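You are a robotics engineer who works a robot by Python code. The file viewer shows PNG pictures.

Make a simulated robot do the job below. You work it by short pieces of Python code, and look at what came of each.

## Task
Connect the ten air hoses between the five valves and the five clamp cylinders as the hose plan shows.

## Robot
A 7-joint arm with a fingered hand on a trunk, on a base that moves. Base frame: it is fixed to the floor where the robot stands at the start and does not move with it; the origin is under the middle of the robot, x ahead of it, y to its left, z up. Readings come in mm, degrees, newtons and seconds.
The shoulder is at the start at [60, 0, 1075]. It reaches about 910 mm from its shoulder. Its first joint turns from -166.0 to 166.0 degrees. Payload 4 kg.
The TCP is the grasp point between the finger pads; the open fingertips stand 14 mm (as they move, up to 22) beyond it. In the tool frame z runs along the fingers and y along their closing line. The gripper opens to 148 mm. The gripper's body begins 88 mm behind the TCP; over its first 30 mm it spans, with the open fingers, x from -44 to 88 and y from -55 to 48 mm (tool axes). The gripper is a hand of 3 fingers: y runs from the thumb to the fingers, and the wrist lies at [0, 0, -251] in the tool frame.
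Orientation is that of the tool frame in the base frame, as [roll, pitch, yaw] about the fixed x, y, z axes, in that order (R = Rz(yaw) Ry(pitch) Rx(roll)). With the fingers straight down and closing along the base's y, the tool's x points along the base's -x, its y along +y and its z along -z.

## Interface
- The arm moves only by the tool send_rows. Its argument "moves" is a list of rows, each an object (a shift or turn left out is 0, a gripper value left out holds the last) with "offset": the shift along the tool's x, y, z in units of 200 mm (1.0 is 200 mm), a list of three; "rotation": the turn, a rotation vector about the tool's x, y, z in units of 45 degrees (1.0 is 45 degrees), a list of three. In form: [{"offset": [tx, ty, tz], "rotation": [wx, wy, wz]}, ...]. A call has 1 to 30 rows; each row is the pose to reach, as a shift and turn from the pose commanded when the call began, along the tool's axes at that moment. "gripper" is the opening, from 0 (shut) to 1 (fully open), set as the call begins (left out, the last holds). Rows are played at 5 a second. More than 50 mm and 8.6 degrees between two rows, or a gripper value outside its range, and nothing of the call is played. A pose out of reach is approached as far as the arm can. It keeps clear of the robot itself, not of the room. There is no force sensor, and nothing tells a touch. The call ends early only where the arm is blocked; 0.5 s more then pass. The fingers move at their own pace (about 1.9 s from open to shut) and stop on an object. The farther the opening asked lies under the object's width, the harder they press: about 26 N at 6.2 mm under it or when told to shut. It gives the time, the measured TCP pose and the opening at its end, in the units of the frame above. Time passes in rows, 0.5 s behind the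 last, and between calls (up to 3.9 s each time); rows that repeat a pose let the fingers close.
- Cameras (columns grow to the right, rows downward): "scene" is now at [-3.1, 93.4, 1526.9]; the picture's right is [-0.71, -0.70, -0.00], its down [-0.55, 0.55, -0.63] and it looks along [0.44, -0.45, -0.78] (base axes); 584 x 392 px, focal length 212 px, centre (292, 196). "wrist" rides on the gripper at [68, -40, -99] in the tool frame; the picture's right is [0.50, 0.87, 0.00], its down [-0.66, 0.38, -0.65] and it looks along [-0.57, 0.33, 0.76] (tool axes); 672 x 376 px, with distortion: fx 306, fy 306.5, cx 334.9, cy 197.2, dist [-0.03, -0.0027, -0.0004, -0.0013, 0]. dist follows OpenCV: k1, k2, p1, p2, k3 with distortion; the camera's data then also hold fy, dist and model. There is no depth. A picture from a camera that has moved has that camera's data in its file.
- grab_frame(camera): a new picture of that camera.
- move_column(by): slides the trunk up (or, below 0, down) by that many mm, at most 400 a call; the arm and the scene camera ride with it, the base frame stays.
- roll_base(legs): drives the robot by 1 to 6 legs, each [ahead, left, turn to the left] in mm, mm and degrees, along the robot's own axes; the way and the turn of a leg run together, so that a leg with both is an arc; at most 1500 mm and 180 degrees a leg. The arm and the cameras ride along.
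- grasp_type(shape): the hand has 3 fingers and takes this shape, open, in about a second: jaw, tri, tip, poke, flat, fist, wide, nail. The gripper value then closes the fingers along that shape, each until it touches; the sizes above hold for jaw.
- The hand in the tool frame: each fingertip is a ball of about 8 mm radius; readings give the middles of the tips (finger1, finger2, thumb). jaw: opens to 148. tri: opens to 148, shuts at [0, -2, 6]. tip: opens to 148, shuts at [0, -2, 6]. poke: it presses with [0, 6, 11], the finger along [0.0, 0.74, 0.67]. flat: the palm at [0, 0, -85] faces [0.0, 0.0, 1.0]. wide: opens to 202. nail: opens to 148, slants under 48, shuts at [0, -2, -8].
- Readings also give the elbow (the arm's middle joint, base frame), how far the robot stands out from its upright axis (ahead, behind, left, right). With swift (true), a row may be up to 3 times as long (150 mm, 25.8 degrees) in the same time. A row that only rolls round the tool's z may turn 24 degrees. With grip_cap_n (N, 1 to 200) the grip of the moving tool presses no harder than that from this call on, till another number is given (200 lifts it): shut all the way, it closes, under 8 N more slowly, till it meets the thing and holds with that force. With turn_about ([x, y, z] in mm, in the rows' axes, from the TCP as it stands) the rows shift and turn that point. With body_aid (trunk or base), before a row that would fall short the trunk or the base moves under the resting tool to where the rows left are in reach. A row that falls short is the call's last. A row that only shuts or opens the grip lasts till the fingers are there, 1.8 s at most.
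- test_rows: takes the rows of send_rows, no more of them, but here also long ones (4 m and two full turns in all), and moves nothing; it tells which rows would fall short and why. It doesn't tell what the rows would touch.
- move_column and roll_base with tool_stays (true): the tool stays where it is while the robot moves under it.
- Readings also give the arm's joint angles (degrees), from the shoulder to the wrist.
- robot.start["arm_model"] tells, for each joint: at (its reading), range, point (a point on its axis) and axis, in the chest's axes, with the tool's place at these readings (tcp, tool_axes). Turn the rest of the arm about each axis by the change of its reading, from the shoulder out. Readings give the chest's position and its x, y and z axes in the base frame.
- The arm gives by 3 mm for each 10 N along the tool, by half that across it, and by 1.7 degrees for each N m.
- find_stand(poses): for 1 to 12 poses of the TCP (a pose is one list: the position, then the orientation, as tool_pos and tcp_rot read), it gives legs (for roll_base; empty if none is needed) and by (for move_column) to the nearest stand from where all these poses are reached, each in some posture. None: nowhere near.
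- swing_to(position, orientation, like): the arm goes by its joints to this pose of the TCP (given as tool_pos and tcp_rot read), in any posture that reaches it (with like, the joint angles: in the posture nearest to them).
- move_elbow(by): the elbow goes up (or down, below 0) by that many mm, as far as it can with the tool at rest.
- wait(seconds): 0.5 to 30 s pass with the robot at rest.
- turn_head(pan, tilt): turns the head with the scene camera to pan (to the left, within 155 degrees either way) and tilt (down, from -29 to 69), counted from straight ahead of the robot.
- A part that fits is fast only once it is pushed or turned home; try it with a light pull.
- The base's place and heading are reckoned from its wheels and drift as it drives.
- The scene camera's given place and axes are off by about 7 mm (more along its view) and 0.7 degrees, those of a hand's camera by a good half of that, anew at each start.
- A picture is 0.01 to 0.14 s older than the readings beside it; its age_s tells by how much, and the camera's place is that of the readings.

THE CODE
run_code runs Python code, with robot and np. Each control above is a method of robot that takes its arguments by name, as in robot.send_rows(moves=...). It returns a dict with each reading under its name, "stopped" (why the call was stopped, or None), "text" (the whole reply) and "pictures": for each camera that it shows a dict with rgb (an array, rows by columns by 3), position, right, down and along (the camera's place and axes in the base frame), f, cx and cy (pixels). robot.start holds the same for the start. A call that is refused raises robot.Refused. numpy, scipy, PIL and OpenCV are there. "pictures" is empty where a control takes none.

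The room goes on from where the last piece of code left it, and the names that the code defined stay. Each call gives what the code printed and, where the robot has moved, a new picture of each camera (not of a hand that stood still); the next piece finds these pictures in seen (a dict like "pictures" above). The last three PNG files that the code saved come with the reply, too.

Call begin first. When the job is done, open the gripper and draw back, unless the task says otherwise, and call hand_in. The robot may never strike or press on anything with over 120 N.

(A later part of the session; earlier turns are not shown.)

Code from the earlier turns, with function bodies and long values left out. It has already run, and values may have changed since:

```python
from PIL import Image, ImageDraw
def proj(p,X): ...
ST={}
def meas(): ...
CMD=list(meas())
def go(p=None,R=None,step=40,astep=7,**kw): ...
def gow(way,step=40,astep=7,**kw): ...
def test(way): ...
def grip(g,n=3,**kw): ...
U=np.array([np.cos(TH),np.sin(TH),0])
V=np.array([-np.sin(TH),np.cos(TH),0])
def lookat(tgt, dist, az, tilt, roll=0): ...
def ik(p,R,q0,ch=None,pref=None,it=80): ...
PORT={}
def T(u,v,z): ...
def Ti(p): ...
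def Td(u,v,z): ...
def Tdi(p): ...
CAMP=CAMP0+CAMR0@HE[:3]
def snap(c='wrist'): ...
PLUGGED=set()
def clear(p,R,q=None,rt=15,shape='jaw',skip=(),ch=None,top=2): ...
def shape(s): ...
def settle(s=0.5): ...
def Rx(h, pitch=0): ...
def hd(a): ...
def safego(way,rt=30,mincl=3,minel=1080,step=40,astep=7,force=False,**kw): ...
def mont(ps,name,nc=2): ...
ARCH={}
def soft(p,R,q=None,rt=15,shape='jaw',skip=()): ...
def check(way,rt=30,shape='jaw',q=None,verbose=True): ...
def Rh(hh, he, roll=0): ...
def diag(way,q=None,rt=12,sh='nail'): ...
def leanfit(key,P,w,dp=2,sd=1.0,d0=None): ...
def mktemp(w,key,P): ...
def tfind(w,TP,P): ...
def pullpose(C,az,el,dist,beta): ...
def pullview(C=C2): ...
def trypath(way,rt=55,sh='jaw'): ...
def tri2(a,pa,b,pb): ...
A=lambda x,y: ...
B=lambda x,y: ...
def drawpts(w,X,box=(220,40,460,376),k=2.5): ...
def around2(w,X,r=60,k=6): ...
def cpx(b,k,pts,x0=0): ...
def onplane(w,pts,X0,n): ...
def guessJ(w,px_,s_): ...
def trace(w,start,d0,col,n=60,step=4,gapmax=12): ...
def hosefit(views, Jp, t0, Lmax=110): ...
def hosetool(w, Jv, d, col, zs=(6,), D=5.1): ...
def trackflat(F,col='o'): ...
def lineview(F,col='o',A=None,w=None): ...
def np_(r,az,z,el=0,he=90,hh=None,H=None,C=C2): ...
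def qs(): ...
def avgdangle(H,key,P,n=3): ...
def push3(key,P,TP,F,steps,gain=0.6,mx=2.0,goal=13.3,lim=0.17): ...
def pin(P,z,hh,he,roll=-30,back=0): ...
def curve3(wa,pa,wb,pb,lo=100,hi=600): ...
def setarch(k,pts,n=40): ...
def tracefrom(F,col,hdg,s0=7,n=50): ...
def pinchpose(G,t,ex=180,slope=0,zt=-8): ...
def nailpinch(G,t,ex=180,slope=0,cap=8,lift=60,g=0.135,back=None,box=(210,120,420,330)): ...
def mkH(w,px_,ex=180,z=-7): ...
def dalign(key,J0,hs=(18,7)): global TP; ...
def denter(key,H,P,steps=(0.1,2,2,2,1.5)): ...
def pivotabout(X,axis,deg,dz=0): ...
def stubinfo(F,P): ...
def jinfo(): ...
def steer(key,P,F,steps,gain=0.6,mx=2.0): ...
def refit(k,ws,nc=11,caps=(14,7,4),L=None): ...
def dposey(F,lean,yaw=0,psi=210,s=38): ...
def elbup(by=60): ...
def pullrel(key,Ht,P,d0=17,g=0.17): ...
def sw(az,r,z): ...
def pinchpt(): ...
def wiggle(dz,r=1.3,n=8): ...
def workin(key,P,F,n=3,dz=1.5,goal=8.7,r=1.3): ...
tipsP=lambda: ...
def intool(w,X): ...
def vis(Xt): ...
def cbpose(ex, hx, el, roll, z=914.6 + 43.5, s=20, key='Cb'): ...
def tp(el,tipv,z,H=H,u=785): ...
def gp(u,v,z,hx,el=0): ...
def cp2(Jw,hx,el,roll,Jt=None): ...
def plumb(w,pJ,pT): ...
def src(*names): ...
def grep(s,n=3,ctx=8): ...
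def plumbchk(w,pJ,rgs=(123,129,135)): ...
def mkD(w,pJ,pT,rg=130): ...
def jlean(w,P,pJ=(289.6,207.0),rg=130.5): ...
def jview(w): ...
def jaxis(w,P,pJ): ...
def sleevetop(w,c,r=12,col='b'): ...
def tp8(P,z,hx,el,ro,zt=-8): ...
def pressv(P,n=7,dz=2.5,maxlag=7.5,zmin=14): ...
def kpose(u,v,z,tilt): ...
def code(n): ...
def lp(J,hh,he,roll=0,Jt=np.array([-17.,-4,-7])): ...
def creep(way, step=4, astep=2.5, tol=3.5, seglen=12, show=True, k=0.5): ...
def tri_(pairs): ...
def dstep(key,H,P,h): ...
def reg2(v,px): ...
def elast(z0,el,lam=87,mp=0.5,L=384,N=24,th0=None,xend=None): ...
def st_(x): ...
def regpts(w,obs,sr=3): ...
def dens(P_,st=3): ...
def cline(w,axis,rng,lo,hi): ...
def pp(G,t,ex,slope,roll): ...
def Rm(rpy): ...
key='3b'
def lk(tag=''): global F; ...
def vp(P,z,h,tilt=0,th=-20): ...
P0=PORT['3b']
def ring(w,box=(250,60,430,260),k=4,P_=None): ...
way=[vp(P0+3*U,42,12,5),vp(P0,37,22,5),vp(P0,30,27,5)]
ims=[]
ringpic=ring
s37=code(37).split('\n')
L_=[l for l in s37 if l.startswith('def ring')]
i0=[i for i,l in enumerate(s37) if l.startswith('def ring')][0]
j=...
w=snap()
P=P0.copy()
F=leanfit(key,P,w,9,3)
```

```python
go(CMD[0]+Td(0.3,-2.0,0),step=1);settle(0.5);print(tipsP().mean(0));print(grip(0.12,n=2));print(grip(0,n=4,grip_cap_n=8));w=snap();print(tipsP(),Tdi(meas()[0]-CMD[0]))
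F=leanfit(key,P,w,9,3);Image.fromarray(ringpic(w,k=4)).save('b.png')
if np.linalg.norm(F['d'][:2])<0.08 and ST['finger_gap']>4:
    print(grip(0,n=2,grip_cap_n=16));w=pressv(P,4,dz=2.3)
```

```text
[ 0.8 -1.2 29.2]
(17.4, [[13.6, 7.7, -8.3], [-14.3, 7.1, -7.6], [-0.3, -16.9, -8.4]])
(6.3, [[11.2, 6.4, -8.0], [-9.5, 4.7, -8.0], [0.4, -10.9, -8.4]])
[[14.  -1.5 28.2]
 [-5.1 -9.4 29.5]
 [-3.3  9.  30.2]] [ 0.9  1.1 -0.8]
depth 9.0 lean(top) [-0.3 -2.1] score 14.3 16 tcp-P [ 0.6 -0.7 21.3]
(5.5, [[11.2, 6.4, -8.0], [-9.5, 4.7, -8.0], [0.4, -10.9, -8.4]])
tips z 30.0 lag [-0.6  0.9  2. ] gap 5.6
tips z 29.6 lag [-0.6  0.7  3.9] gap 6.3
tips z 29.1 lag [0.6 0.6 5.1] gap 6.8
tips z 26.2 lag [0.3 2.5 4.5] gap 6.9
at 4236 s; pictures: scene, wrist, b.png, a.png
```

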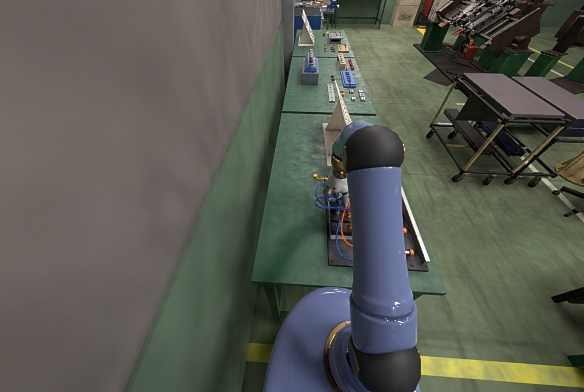

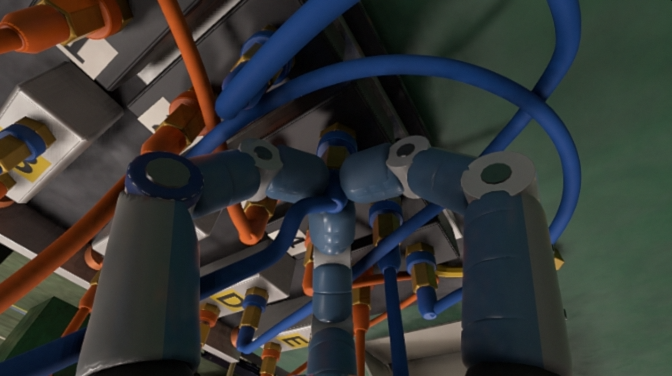

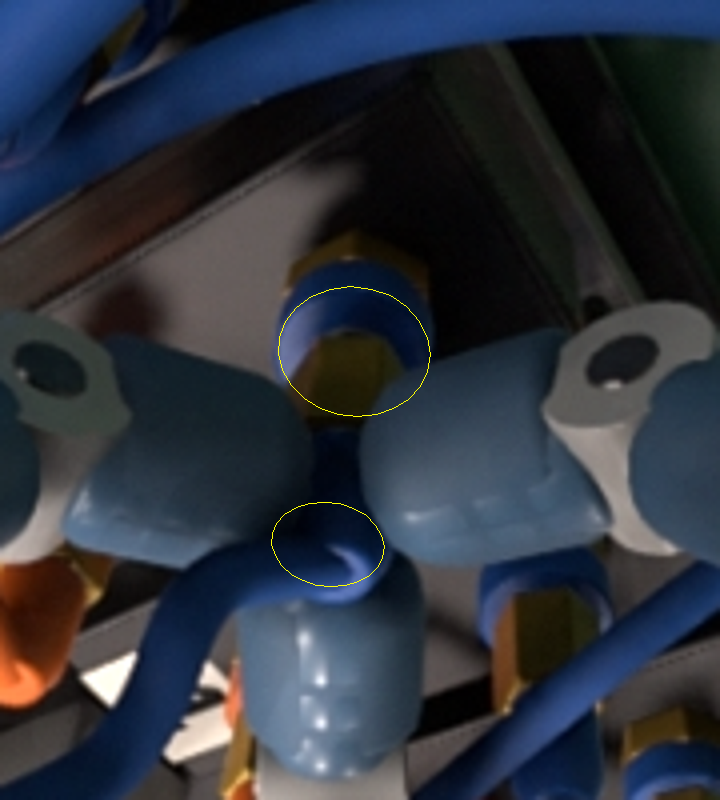

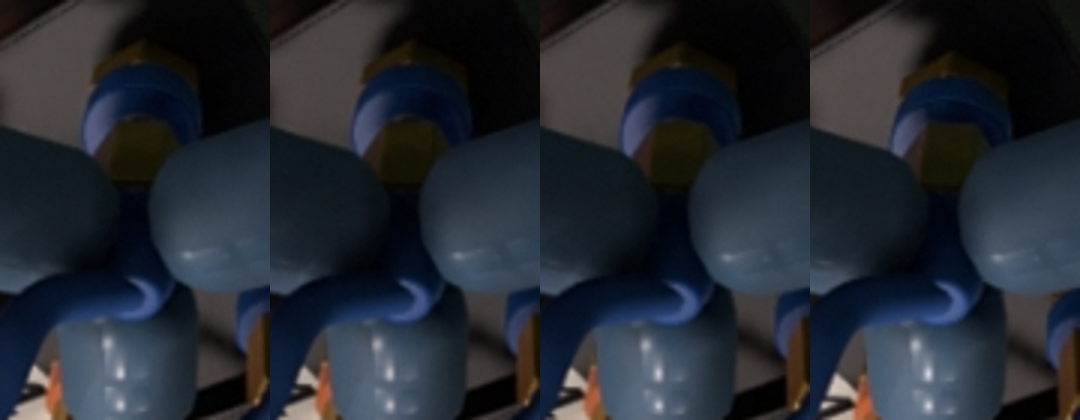

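```python
w=pressv(P,4,dz=2.0,maxlag=7.3);print(clear(*meas(),None,13,'nail',skip=('3b',),top=3))
```

```text
tips z 24.6 lag [0.9 1.4 5.3] gap 6.9
tips z 25.0 lag [0.8 1.5 6.8] gap 7.7
tips z 24.4 lag [0.4 1.8 8.2] gap 8.4
[(4.9, '2b', 29), (7.0, '4b', 17), (11.0, '4o', 17)]
at 4238 s; pictures: scene, wrist, a.png
```

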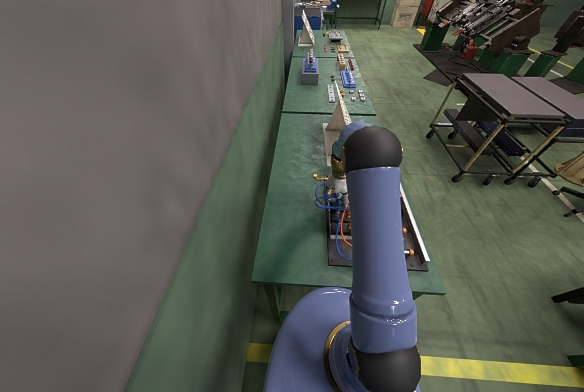

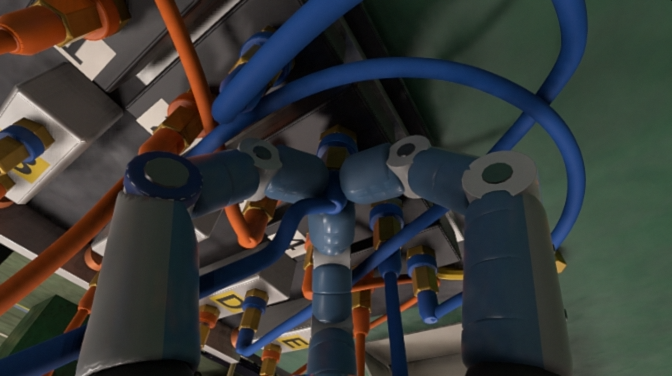

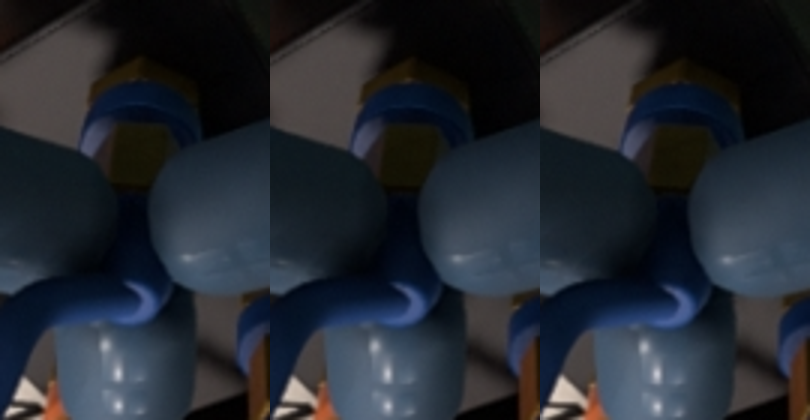

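```python
z0=CMD[0][2];ims=[]
for dz in (8,11,13,8.5):
    go(np.r_[CMD[0][:2],z0+dz],step=1.5);w=snap();print('tips z %.1f'%tipsP()[:,2].mean(),'lag',Tdi(meas()[0]-CMD[0]),'gap',ST['finger_gap']);ims.append(np.array(Image.fromarray(np.clip(w['rgb']*1.6,0,255).astype(np.uint8)).crop((290,105,380,245)).resize((270,420),Image.BICUBIC)))
print(grip(0.15,n=4));w=snap();ims.append(np.array(Image.fromarray(np.clip(w['rgb']*1.6,0,255).astype(np.uint8)).crop((290,105,380,245)).resize((270,420),Image.BICUBIC)));mont(ims,'a.png',5)
F=leanfit(key,P,w,13,3);Image.fromarray(F['img']).save('b.png')
```

```text
tips z 25.1 lag [-0.6  1.8  0.9] gap 7.5
tips z 23.7 lag [-0.4  1.2 -2.2] gap 6.9
tips z 25.9 lag [-1.2  2.1 -1.6] gap 5.1
tips z 26.4 lag [-0.7  1.9  2.5] gap 4.5
(22.5, [[17.0, 10.2, -7.3], [-16.4, 10.5, -7.7], [0.1, -18.4, -7.5]])
depth 11.2 lean(top) [-0.1  3.8] score 29.2 38 tcp-P [-0.9 -1.2 14.7]
at 4244 s; pictures: scene, wrist, a.png, b.png
```

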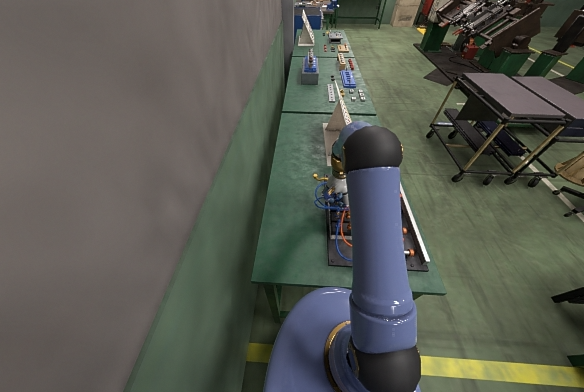

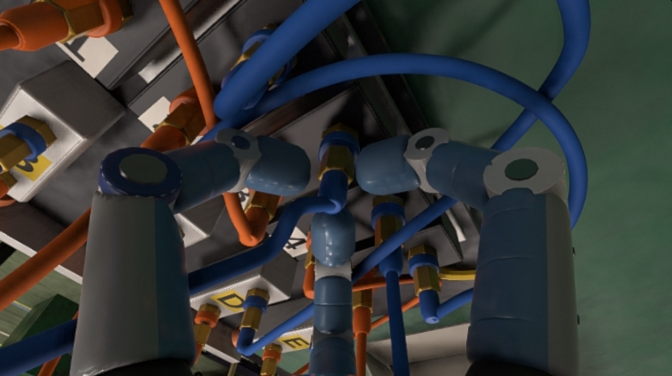

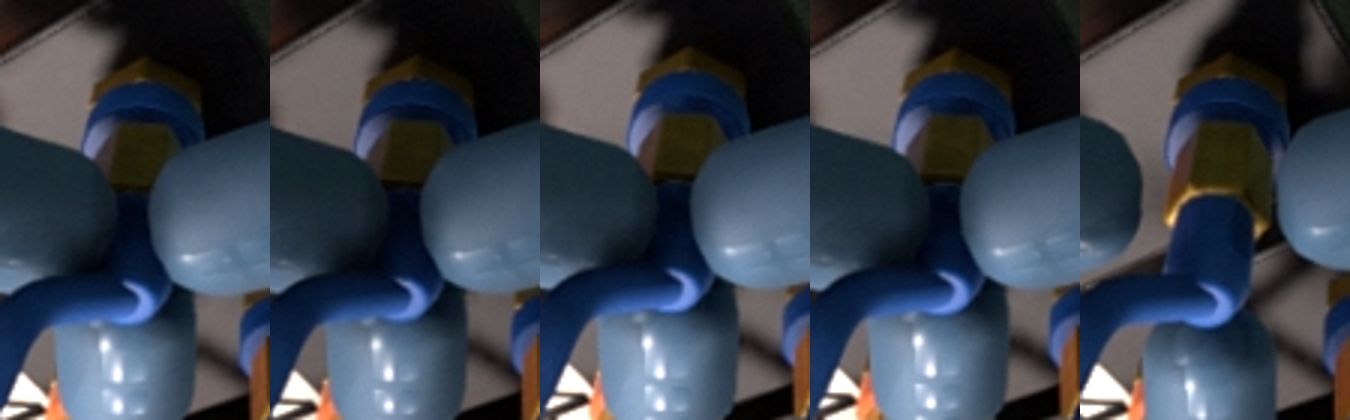

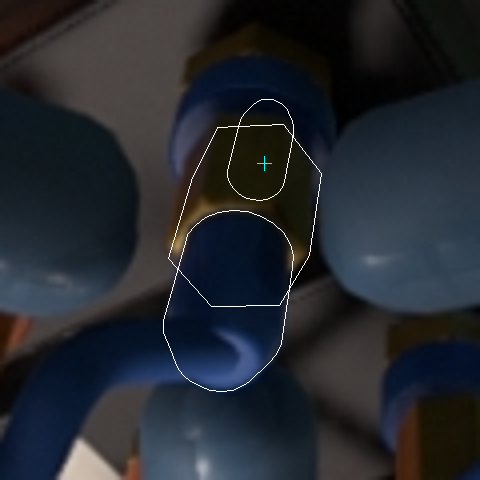

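```python
PLUGGED.add('3b')
way=[vp(P0,37,24,5),vp(P0+3*U,44,14,5),vp(P0+9*U,60,4,5),vp(P0+14*U,85,2,5),vp(P0+30*U,130,2,5)]
ok=creep(way,step=5,seglen=16);qs()
```

```text
at [ 651.  245. 1037.] ok True
[-20, 35, -20, 85, 7, 64, -3] gap 22.4
at 4254 s; pictures: scene, wrist, c.png
```

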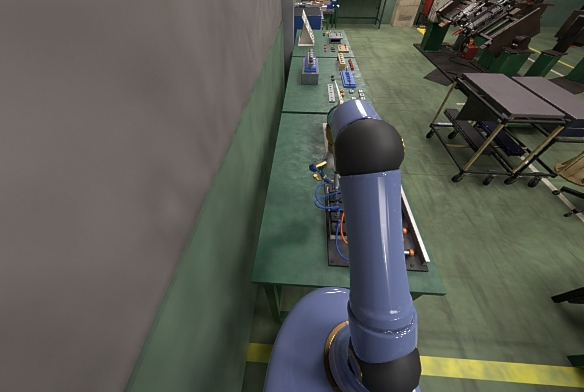

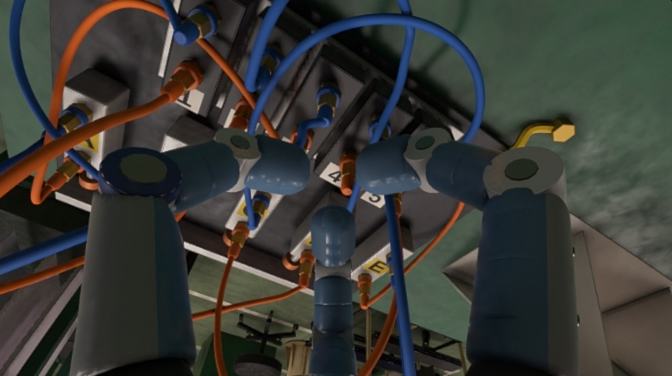

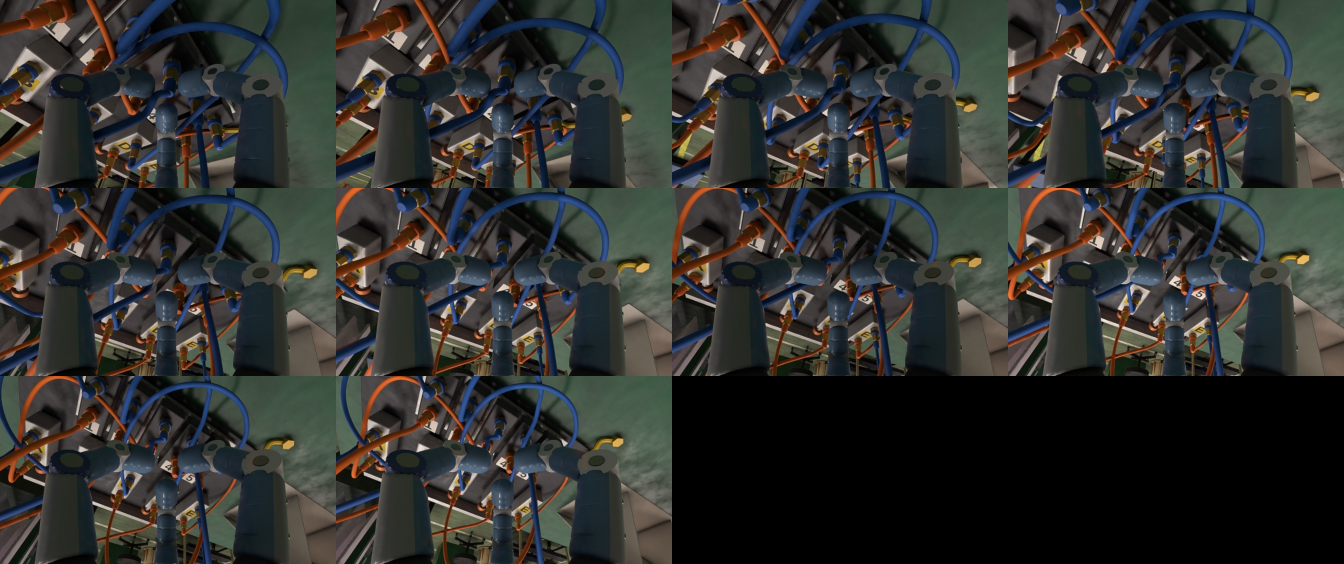

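```python
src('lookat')
safego([(T(740,260,1090),Rx(hd(60),0))],20,step=20,astep=7);shape('jaw');grip(1.0,n=4)
safego([(T(770,260,1080),Rx(hd(165),0))],82,step=20,astep=7);elbup(40)
cands=[]
for hh,he,ro,pt in ((5,35,0,(790,250,960)),(5,25,0,(790,250,965)),(25,25,0,(780,330,965)),(25,15,0,(780,330,975)),(0,25,-30,(790,200,965))):
    R=Rh(hh,he,ro);p=T(*pt);cam=p+R@CAMP;q,e,a=ik(p,R,np.array(ST['joint angles'],float),None,it=80)
    print(hh,he,ro,pt,'cam',Ti(cam).round(),q.round().astype(int).tolist(),round(e),clear(p,R,q,82,'jaw',top=2),soft(p,R,q,82,'jaw')[:1])
```

```text
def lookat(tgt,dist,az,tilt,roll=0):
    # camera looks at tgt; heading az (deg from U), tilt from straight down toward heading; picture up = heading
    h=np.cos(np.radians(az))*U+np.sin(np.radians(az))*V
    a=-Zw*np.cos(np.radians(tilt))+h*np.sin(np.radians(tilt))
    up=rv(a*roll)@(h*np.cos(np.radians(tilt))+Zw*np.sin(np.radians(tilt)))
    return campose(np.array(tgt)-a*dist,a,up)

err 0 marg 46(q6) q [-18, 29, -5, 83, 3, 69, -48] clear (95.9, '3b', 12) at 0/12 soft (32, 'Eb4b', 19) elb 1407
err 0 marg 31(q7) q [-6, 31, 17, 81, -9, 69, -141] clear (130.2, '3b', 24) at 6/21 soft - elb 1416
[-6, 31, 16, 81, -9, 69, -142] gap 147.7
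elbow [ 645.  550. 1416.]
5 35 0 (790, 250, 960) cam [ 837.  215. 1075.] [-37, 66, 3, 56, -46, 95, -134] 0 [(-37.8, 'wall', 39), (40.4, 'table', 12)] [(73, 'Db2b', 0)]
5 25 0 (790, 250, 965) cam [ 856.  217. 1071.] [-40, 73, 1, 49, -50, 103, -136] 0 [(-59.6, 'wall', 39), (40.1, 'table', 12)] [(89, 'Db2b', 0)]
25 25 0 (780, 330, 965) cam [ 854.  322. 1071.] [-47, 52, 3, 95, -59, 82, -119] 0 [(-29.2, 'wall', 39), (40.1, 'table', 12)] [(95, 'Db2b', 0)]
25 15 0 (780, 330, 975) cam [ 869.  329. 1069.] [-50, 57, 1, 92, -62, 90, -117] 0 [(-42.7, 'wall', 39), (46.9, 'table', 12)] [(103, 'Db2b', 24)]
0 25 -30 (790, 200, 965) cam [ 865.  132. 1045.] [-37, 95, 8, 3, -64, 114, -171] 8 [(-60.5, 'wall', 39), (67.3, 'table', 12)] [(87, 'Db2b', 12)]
at 4262 s; pictures: scene, wrist
```

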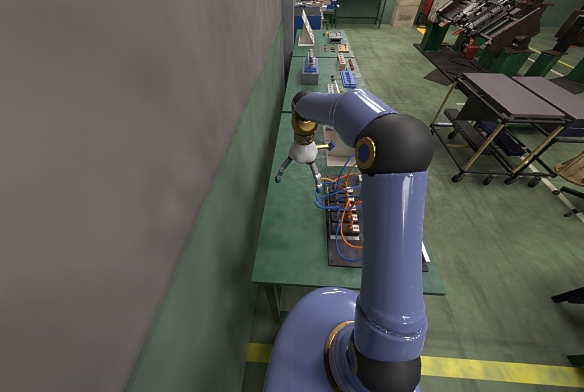

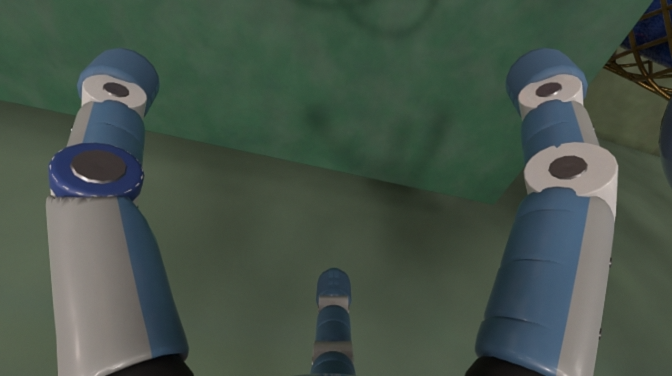

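```python
grip(0.7,n=3);print(ST['fingertips'])
q0=np.array([-20,50,0,80,-30,80,30.])
for tg,dist,az,tilt in (((622,300,925),250,200,76),((622,245,925),255,186,76),((622,190,925),260,200,76),((622,245,925),250,215,76),((600,245,925),280,170,72)):
    p,R=lookat(T(*tg),dist,az,tilt,180);q,e,a=ik(p,R,q0,None,it=100)
    print(tg,az,'tcp',Ti(p).round(),'cam',Ti(p+R@CAMP).round(),q.round().astype(int).tolist(),round(e),clear(p,R,q,60,'jaw',top=2),soft(p,R,q,60,'jaw')[:1])
```

```text
[[52.3, 28.8, 6.0], [-51.4, 28.7, 6.8], [-0.6, -59.4, 5.5]]
(622, 300, 925) 200 tcp [733. 341. 948.] cam [850. 383. 985.] [-40, 36, -6, 110, -40, 52, 75] 0 [(55.5, '1b', 12), (57.9, '2b', 12)] [(25, 'Db2b', 12)]
(622, 245, 925) 186 tcp [745. 259. 949.] cam [868. 271. 987.] [-34, 50, -6, 81, -30, 67, 69] 0 [(61.0, '3b', 12), (68.5, 'wall', 39)] [(35, 'Db2b', 12)]
(622, 190, 925) 200 tcp [742. 235. 950.] cam [859. 276. 988.] [-33, 48, -5, 85, -37, 59, 61] 0 [(64.5, '4b', 12), (66.3, '3b', 12)] [(36, 'Db2b', 24)]
(622, 245, 925) 215 tcp [719. 314. 948.] cam [821. 384. 985.] [-38, 33, -7, 115, -51, 42, 68] 0 [(46.3, '2b', 12), (56.2, '3b', 12)] [(12, 'Db2b', 12)]
(600, 245, 925) 170 tcp [743. 221. 965.] cam [ 862.  199. 1012.] [-28, 58, -6, 59, -21, 82, 70] 0 [(66.1, '3b', 12), (71.8, '4b', 12)] [(57, 'Cb5b', 0)]
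at 4264 s; pictures: scene, wrist
```

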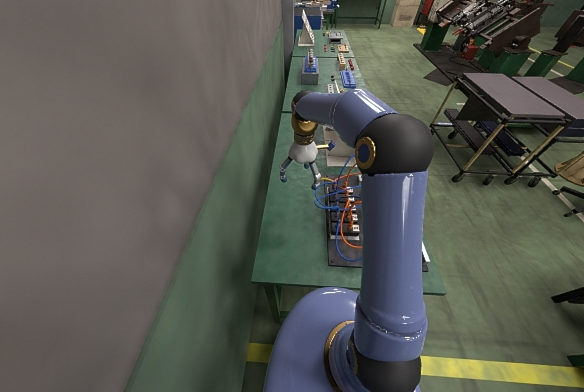

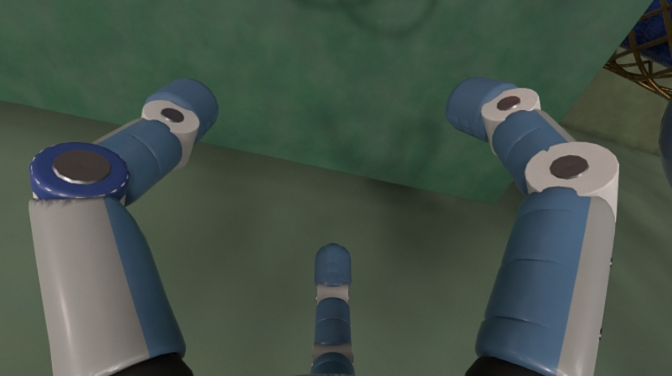

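```python
for a in (110,50,-10):
    safego([(T(780,280,1080),Rx(hd(a),0))],60,step=20,astep=8)
elbup(40);chk=[]
for tg,dist,az,tilt in (((622,245,930),255,186,77),((622,270,930),255,200,77),((610,225,930),275,172,76)):
    safego([lookat(T(*tg),dist,az,tilt,180)],60,step=14,astep=5);settle(0.7);chk.append(snap())
def up180(w,box,k,g=1.25): return np.array(Image.fromarray(np.clip(w['rgb']*g,0,255).astype(np.uint8)).crop(box).resize((int((box[2]-box[0])*k),int((box[3]-box[1])*k)),Image.LANCZOS).rotate(180))
for w_,n_ in zip(chk,'abc'): Image.fromarray(up180(w_,(170,130,510,270),5)).save(n_+'.png')
```

```text
err 0 marg 35(q7) q [-16, 28, 6, 86, -3, 66, -89] clear (149.0, '3b', 24) at 10/11 soft - elb 1417
err 0 marg 49(q6) q [-23, 28, -5, 86, 3, 66, -33] clear (146.8, '2b', 24) at 4/13 soft - elb 1427
err 0 marg 48(q6) q [-31, 29, -16, 86, 8, 67, 23] clear (118.8, 'wall', 40) at 11/12 soft - elb 1426
[-32, 29, -17, 86, 9, 67, 22] gap 103.2
elbow [ 708.  583. 1424.]
err 0 marg 50(q6) q [-49, 54, -31, 80, -10, 64, 56] clear (63.6, '3b', 12) at 7/8 soft (38, 'Db2b', 12) elb 1318
err 0 marg 44(q4) q [-59, 43, -32, 103, -19, 48, 56] clear (59.6, '2b', 12) at 2/3 soft (18, 'Db2b', 12) elb 1338
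err 0 marg 30(q6) q [-39, 68, -31, 49, -2, 85, 59] clear (61.9, '2b', 12) at 0/6 soft (22, 'Db2b', 12) elb 1245
at 4278 s; pictures: scene, wrist, a.png, b.png, c.png
```

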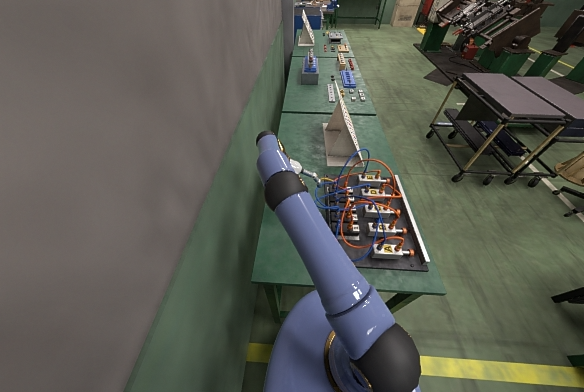

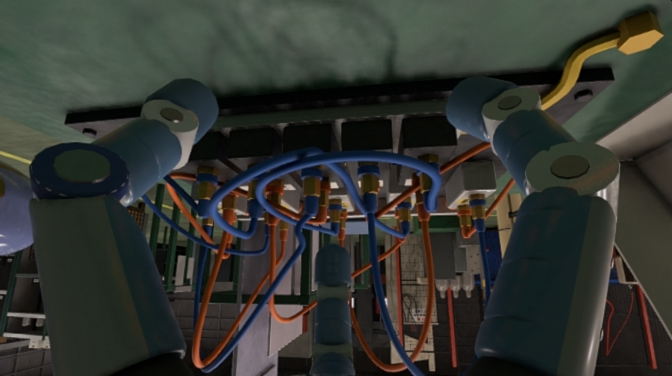

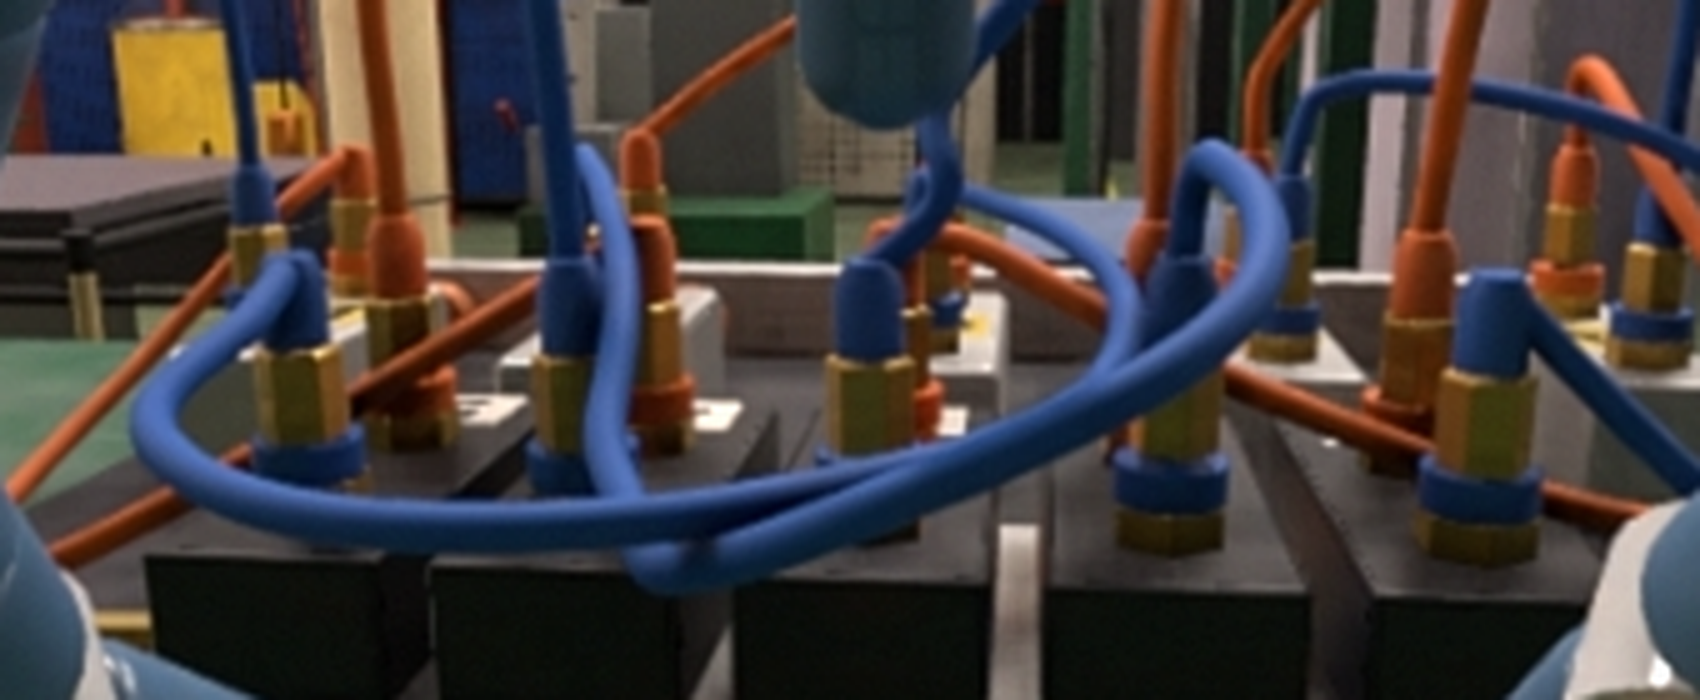

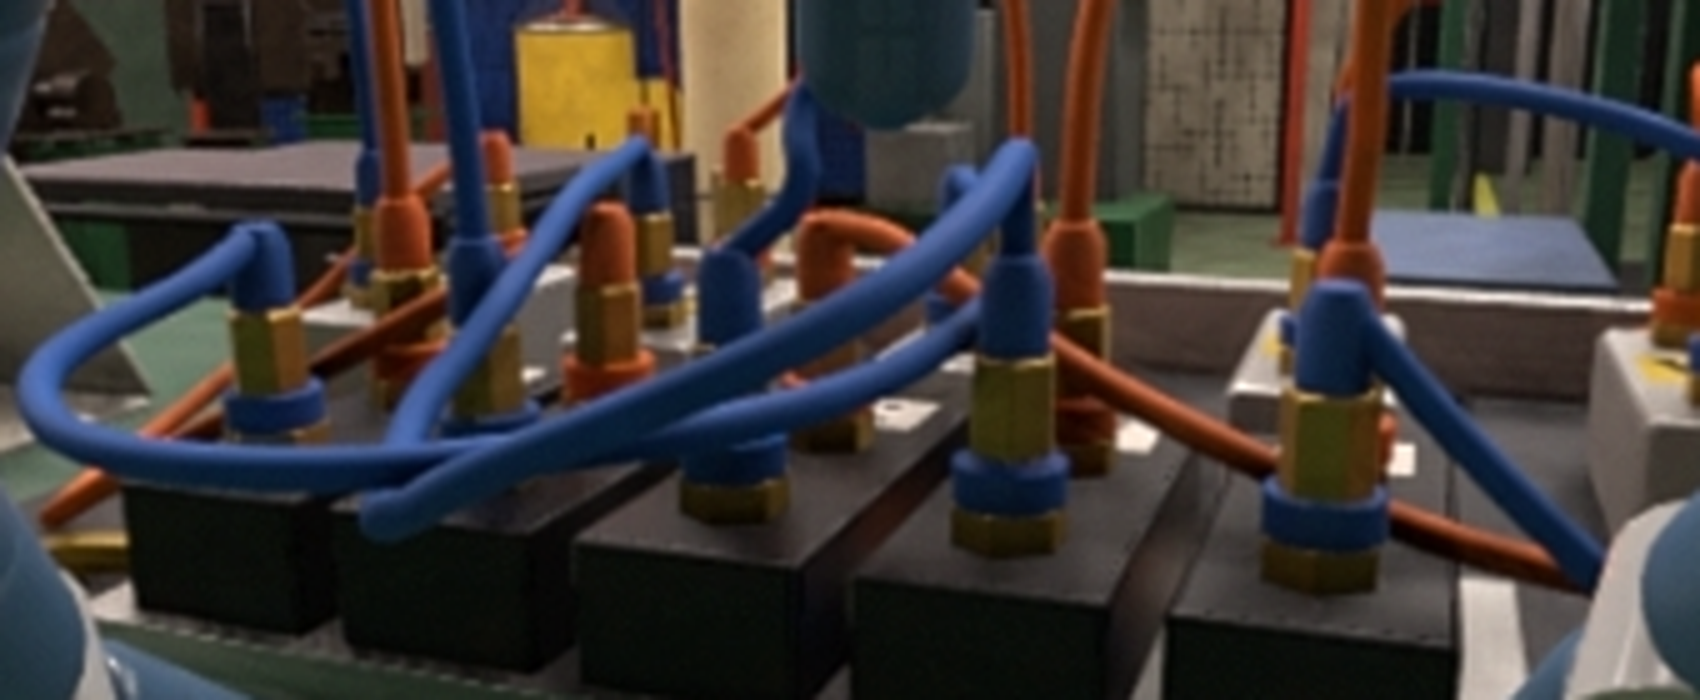

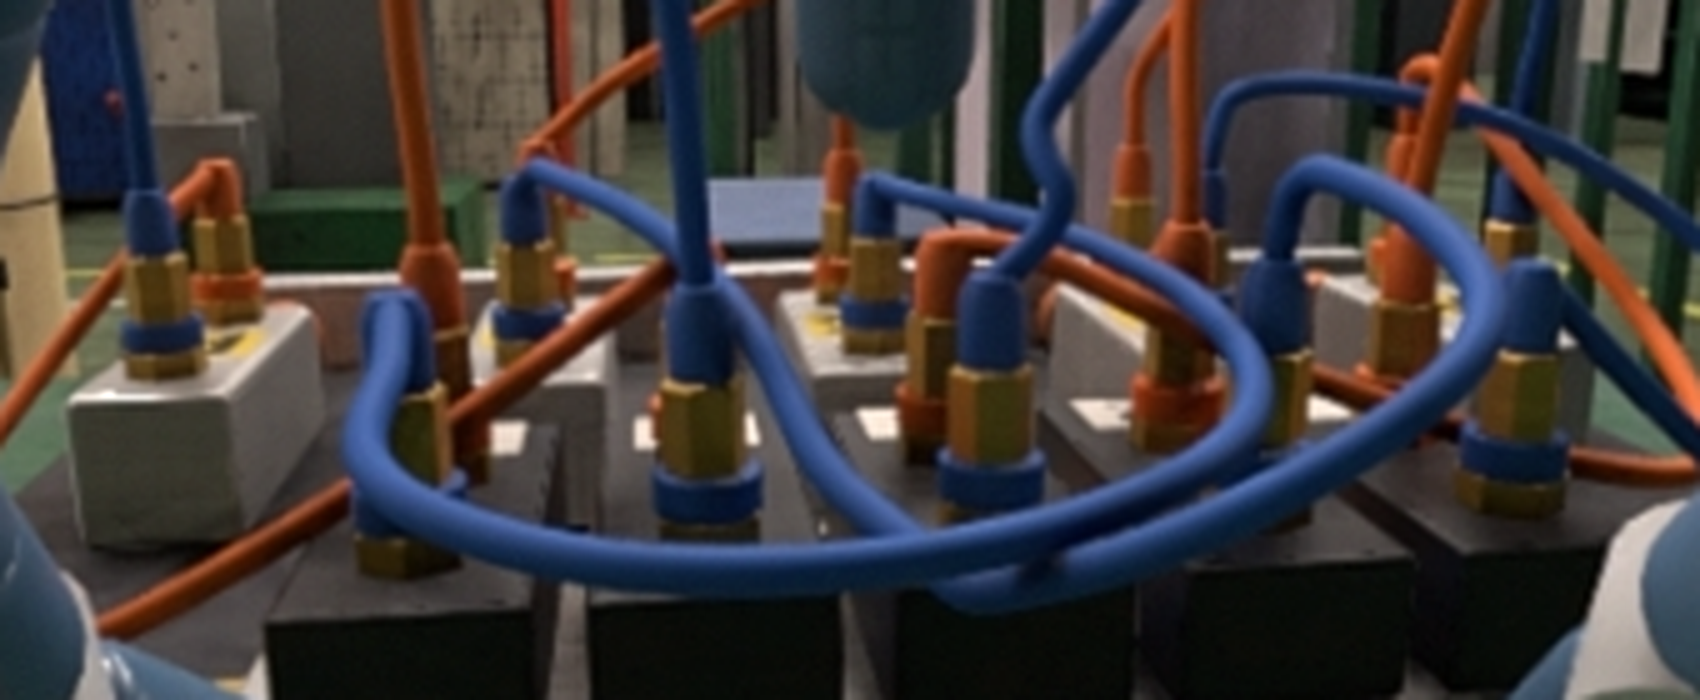

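```python
c=CMD[0].copy();R=CMD[1].copy()
safego([(c+Td(25,10,70),R),(T(770,280,1120),Rx(hd(-20),0)),(T(740,380,1200),Rx(hd(0),0))],60,step=18,astep=6);elbup(40)
safego([(T(560,440,1210),Rx(hd(30),0)),(T(330,440,1200),Rx(hd(70),0)),(T(270,400,1130),Rx(hd(100),0))],60,step=22,astep=7);elbup(40)
vs=[lookat(T(*tg),dist,az,tilt,180) for tg,dist,az,tilt in (((430,300,930),280,-32,75),((430,200,930),290,-25,75),((440,330,930),270,-12,75))]
diag(vs,rt=60,sh='jaw');print(test(vs).split('\n')[0])
```

```text
err 0 marg 20(q6) q [-37, 6, -20, 95, 2, 79, 16] clear (37.0, 'wall', 39) at 3/18 soft - elb 1253
[-36, 6, -19, 96, 2, 79, 16] gap 103.3
elbow [ 645.  689. 1479.]
err 0 marg 13(q7) q [15, 30, -43, 81, 21, 77, -159] clear (190.4, 'wall', 40) at 0/25 soft - elb 1423
[21, 28, -34, 81, 16, 75, -156] gap 103.3
elbow [ 530.  586. 1429.]
[305. 377. 963.] wr [ 185.  451. 1170.] [79, 51, 38, 88, 5, 61, -171] err 1 (40.0, 'rail', 0) [(61, 'Bo1o', 12), (95, 'Ao3o', 0)]
[287. 266. 965.] wr [ 159.  324. 1173.] [60, 67, 36, 51, 0, 78, -167] err 0 (47.3, 'rail', 0) [(65, 'Do2o', 12), (74, 'Co5o', 12)]
[305. 358. 960.] wr [ 167.  386. 1168.] [77, 65, 54, 71, -18, 78, -171] err 0 (40.6, 'rail', 0) [(53, 'Bo1o', 12), (89, 'Do2o', 15)]
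every row is in reach
at 4289 s; pictures: scene, wrist
```

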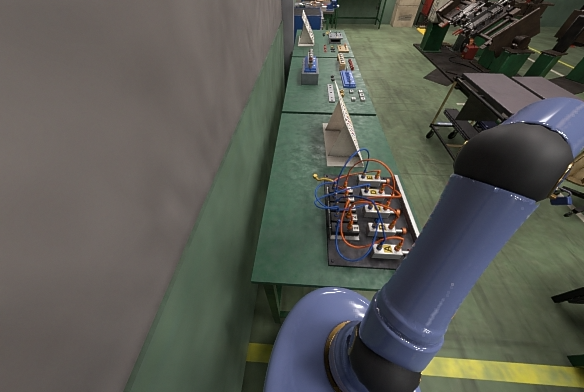

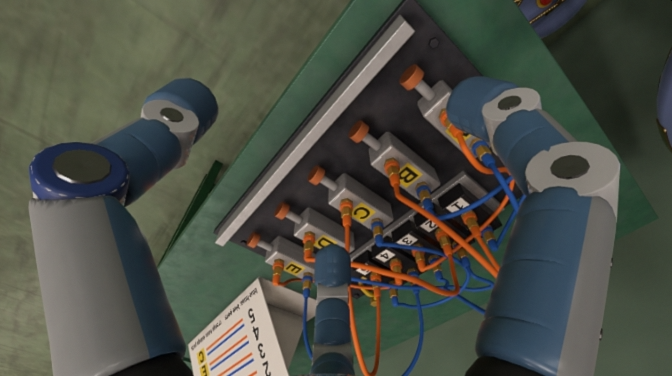

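```python
vs=[lookat(T(*tg),dist,az,tilt,180) for tg,dist,az,tilt in (((430,340,930),280,-42,74),((430,170,930),290,-38,74))]
diag(vs,rt=60,sh='jaw');chk2=[]
for x in vs:
    safego([x],60,step=14,astep=5);settle(0.7);chk2.append(snap());qs()
for w_,n_ in zip(chk2,'ab'): Image.fromarray(up180(w_,(170,120,510,270),5,1.1)).save(n_+'.png')
```

```text
[320. 438. 965.] wr [ 218.  529. 1175.] [90, 42, 39, 105, 9, 50, -171] err 1 (52.2, 'rail', 0) [(70, 'Ao3o', 12), (72, 'Bo1o', 12)]
[306. 266. 968.] wr [ 197.  349. 1178.] [64, 58, 35, 70, 4, 62, -157] err 0 (45.7, 'rail', 0) [(50, 'Do2o', 12), (61, 'Co5o', 12)]
err 1 marg 1(q7) q [90, 42, 39, 105, 9, 50, -171] clear (52.2, 'rail', 0) at 7/8 soft - elb 1379
[88, 41, 37, 105, 11, 50, -173] gap 103.3
err 0 marg 2(q7) q [63, 57, 33, 70, 6, 62, -158] clear (43.9, 'rail', 0) at 1/7 soft - elb 1303
[69, 61, 45, 70, -6, 62, -152] gap 103.3
at 4296 s; pictures: scene, wrist, a.png, b.png
```

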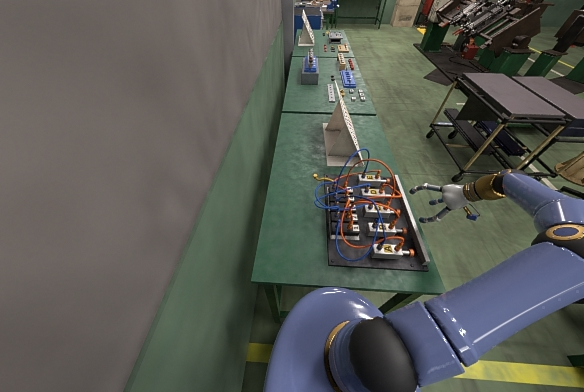

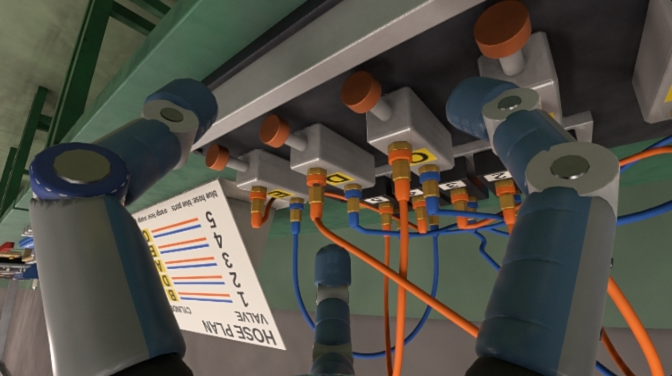

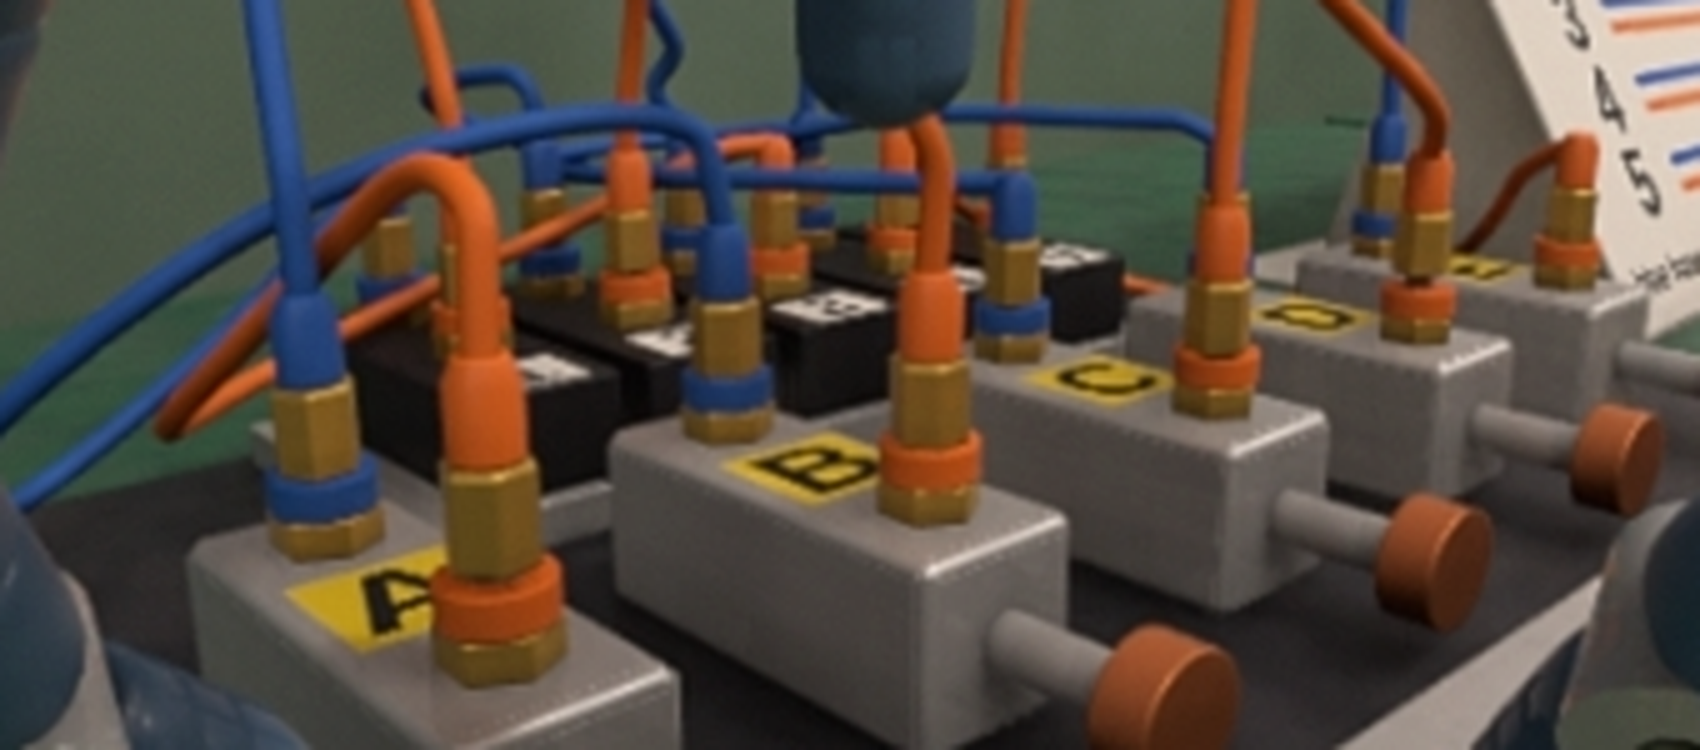

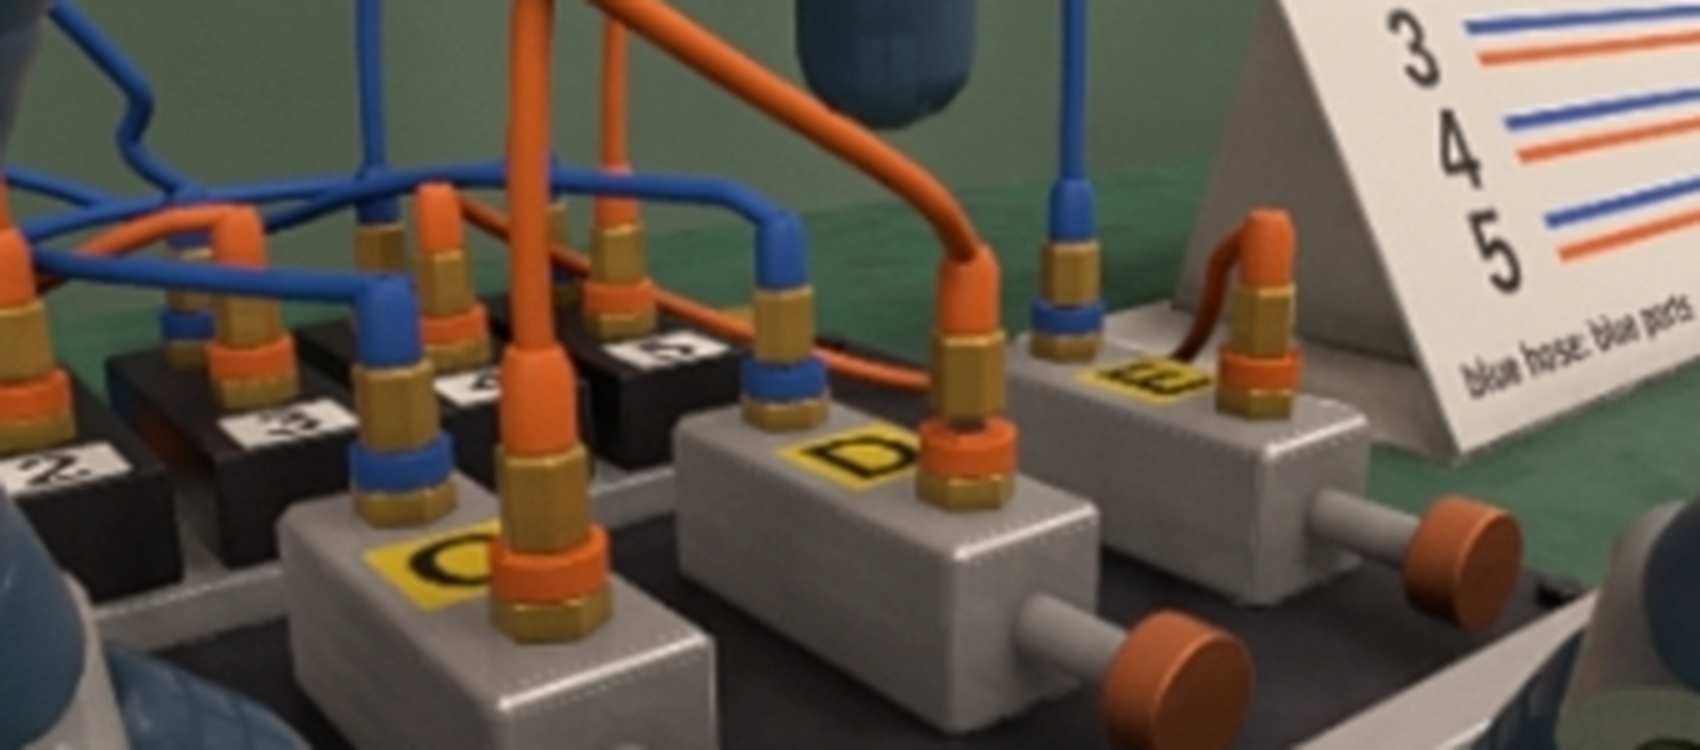

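```python
PLUGGED.discard('Do');key='Do';P0=PORT['Do'].copy();print(ARCH['Do2o'][:10].round().astype(int).tolist())
w=chk2[1];F=leanfit('Do',P0,w,10,4);Image.fromarray(F['img']).save('a.png')
q0=np.array([20,60,0,40,0,80,30.])
for h in (-70,-55,-40):
    for tilt in (0,6):
        a=vp(P0,29,h,tilt,75);b=vp(P0,18,h,tilt,75);q,e,an=ik(*b,q0,None,it=100)
        print(h,tilt,q.round().astype(int).tolist(),round(e),clear(*a,q,20,'nail',skip=('Do',),top=2),soft(*a,q,20,'nail'),'|',clear(*b,q,13.5,'nail',skip=('Do',),top=1))
```

```text
[[420, 155, 945], [417, 161, 952], [413, 168, 960], [411, 175, 966], [409, 183, 972], [408, 192, 977], [407, 201, 981], [408, 211, 985], [408, 220, 990], [410, 229, 995]]
depth 8.7 lean(top) [-2.2  2.5] score 42.2 47 tcp-P [-114.3  112.    51.8]
-70 0 [16, 63, -3, 49, 3, 68, 51] 0 [(8.5, 'Db', 29), (24.8, 'Eo', 6)] [(5, 'Do2o', 12), (7, 'Eb4b', 40), (15, 'Co5o', 36)] | [(6.7, 'Db', 30)]
-70 6 [16, 57, -3, 61, 3, 56, 50] 0 [(7.5, 'Db', 29), (29.9, 'Eo', 5)] [(3, 'Co5o', 36), (5, 'Do2o', 12), (14, 'Db2b', 29)] | [(6.3, 'Db', 30)]
-55 0 [17, 63, -1, 49, 1, 68, 37] 0 [(18.0, 'Db', 27), (23.6, 'Eo', 6)] [(6, 'Do2o', 12), (15, 'Co5o', 36), (17, 'Eb4b', 40)] | [(17.3, 'Db', 30)]
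-55 6 [17, 57, -1, 61, 1, 56, 36] 0 [(18.1, 'Db', 29), (28.9, 'Eo', 5)] [(3, 'Co5o', 36), (6, 'Do2o', 12), (23, 'Eb4b', 40)] | [(17.5, 'Db', 30)]
-40 0 [18, 63, 2, 49, -1, 68, 23] 0 [(28.6, 'Db', 27), (29.2, 'Eo', 6)] [(7, 'Do2o', 12), (15, 'Co5o', 36), (30, 'Eb4b', 40)] | [(25.1, 'cylD', 0)]
-40 6 [19, 57, 2, 61, -2, 56, 23] 0 [(28.7, 'Db', 27), (32.9, 'Cb', 31)] [(3, 'Co5o', 36), (7, 'Do2o', 12), (35, 'Db2b', 27)] | [(23.8, 'cylD', 24)]
at 4296 s; pictures: a.png
```

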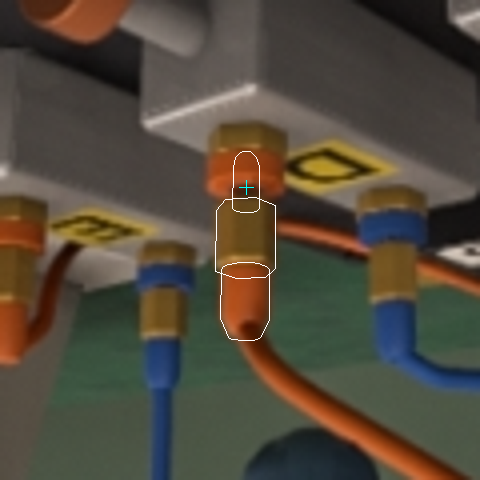

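```python
c=CMD[0].copy();R=CMD[1].copy()
safego([(c+Td(-15,5,60),R),(T(290,300,1090),Rx(hd(80),0))],60,step=16,astep=6);elbup(40);shape('nail');grip(0.16,n=4)
safego([(T(300,270,1090),Rx(hd(20),0)),(T(305,240,1080),Rx(hd(-40),0))],20,step=16,astep=7);elbup(40)
way=[vp(P0-80*U+10*V,110,-40,0),vp(P0-35*U,80,-40,0),vp(P0-8*U-3*V,70,-40,0),vp(P0-2*V,50,-40,0),vp(P0,30,-40,0)]
diag(way,rt=20);print(test(way).split('\n')[0]);e=check(way,20,'nail')
```

```text
err 0 marg 21(q7) q [50, 40, 28, 66, -18, 77, -105] clear (65.7, 'rail', 0) at 0/13 soft - elb 1294
[44, 39, 15, 67, -9, 76, -110] gap 103.3
elbow [ 457.  578. 1383.]
err 0 marg 33(q6) q [27, 48, -8, 50, 6, 82, 6] clear (159.7, 'Co', 27) at 24/25 soft - elb 1341
[27, 48, -8, 50, 6, 82, 6] gap 23.8
elbow [ 484.  509. 1343.]
[ 340.  165. 1017.] wr [ 340.  165. 1268.] [23, 69, -8, 21, 7, 90, 14] err 0 (95.4, 'Co', 27) [(44, 'Co5o', 31), (51, 'Do2o', 27)]
[385. 155. 987.] wr [ 385.  155. 1238.] [18, 64, -8, 37, 7, 79, 17] err 0 (61.5, 'Eo', 3) [(13, 'Do2o', 26), (18, 'Co5o', 31)]
[412. 152. 977.] wr [ 412.  152. 1228.] [15, 62, -8, 43, 7, 76, 19] err 0 (49.5, 'Eo', 3) [(13, 'Co5o', 40), (14, 'Do2o', 24)]
[420. 153. 957.] wr [ 420.  153. 1208.] [15, 62, -8, 46, 7, 72, 19] err 0 (34.2, 'Db', 26) [(7, 'Do2o', 12), (12, 'Co5o', 40)]
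[420. 155. 937.] wr [ 420.  155. 1188.] [15, 63, -8, 48, 7, 69, 19] err 0 (24.3, 'Do', 0) [(7, 'Do2o', 12), (15, 'Co5o', 36)]
every row is in reach
err 0 marg 19(q4) q [15, 63, -7, 48, 7, 69, 19] clear (24.3, 'Do', 0) at 11/12 soft (7, 'Do2o', 12) elb 1232
at 4309 s; pictures: scene, wrist
```

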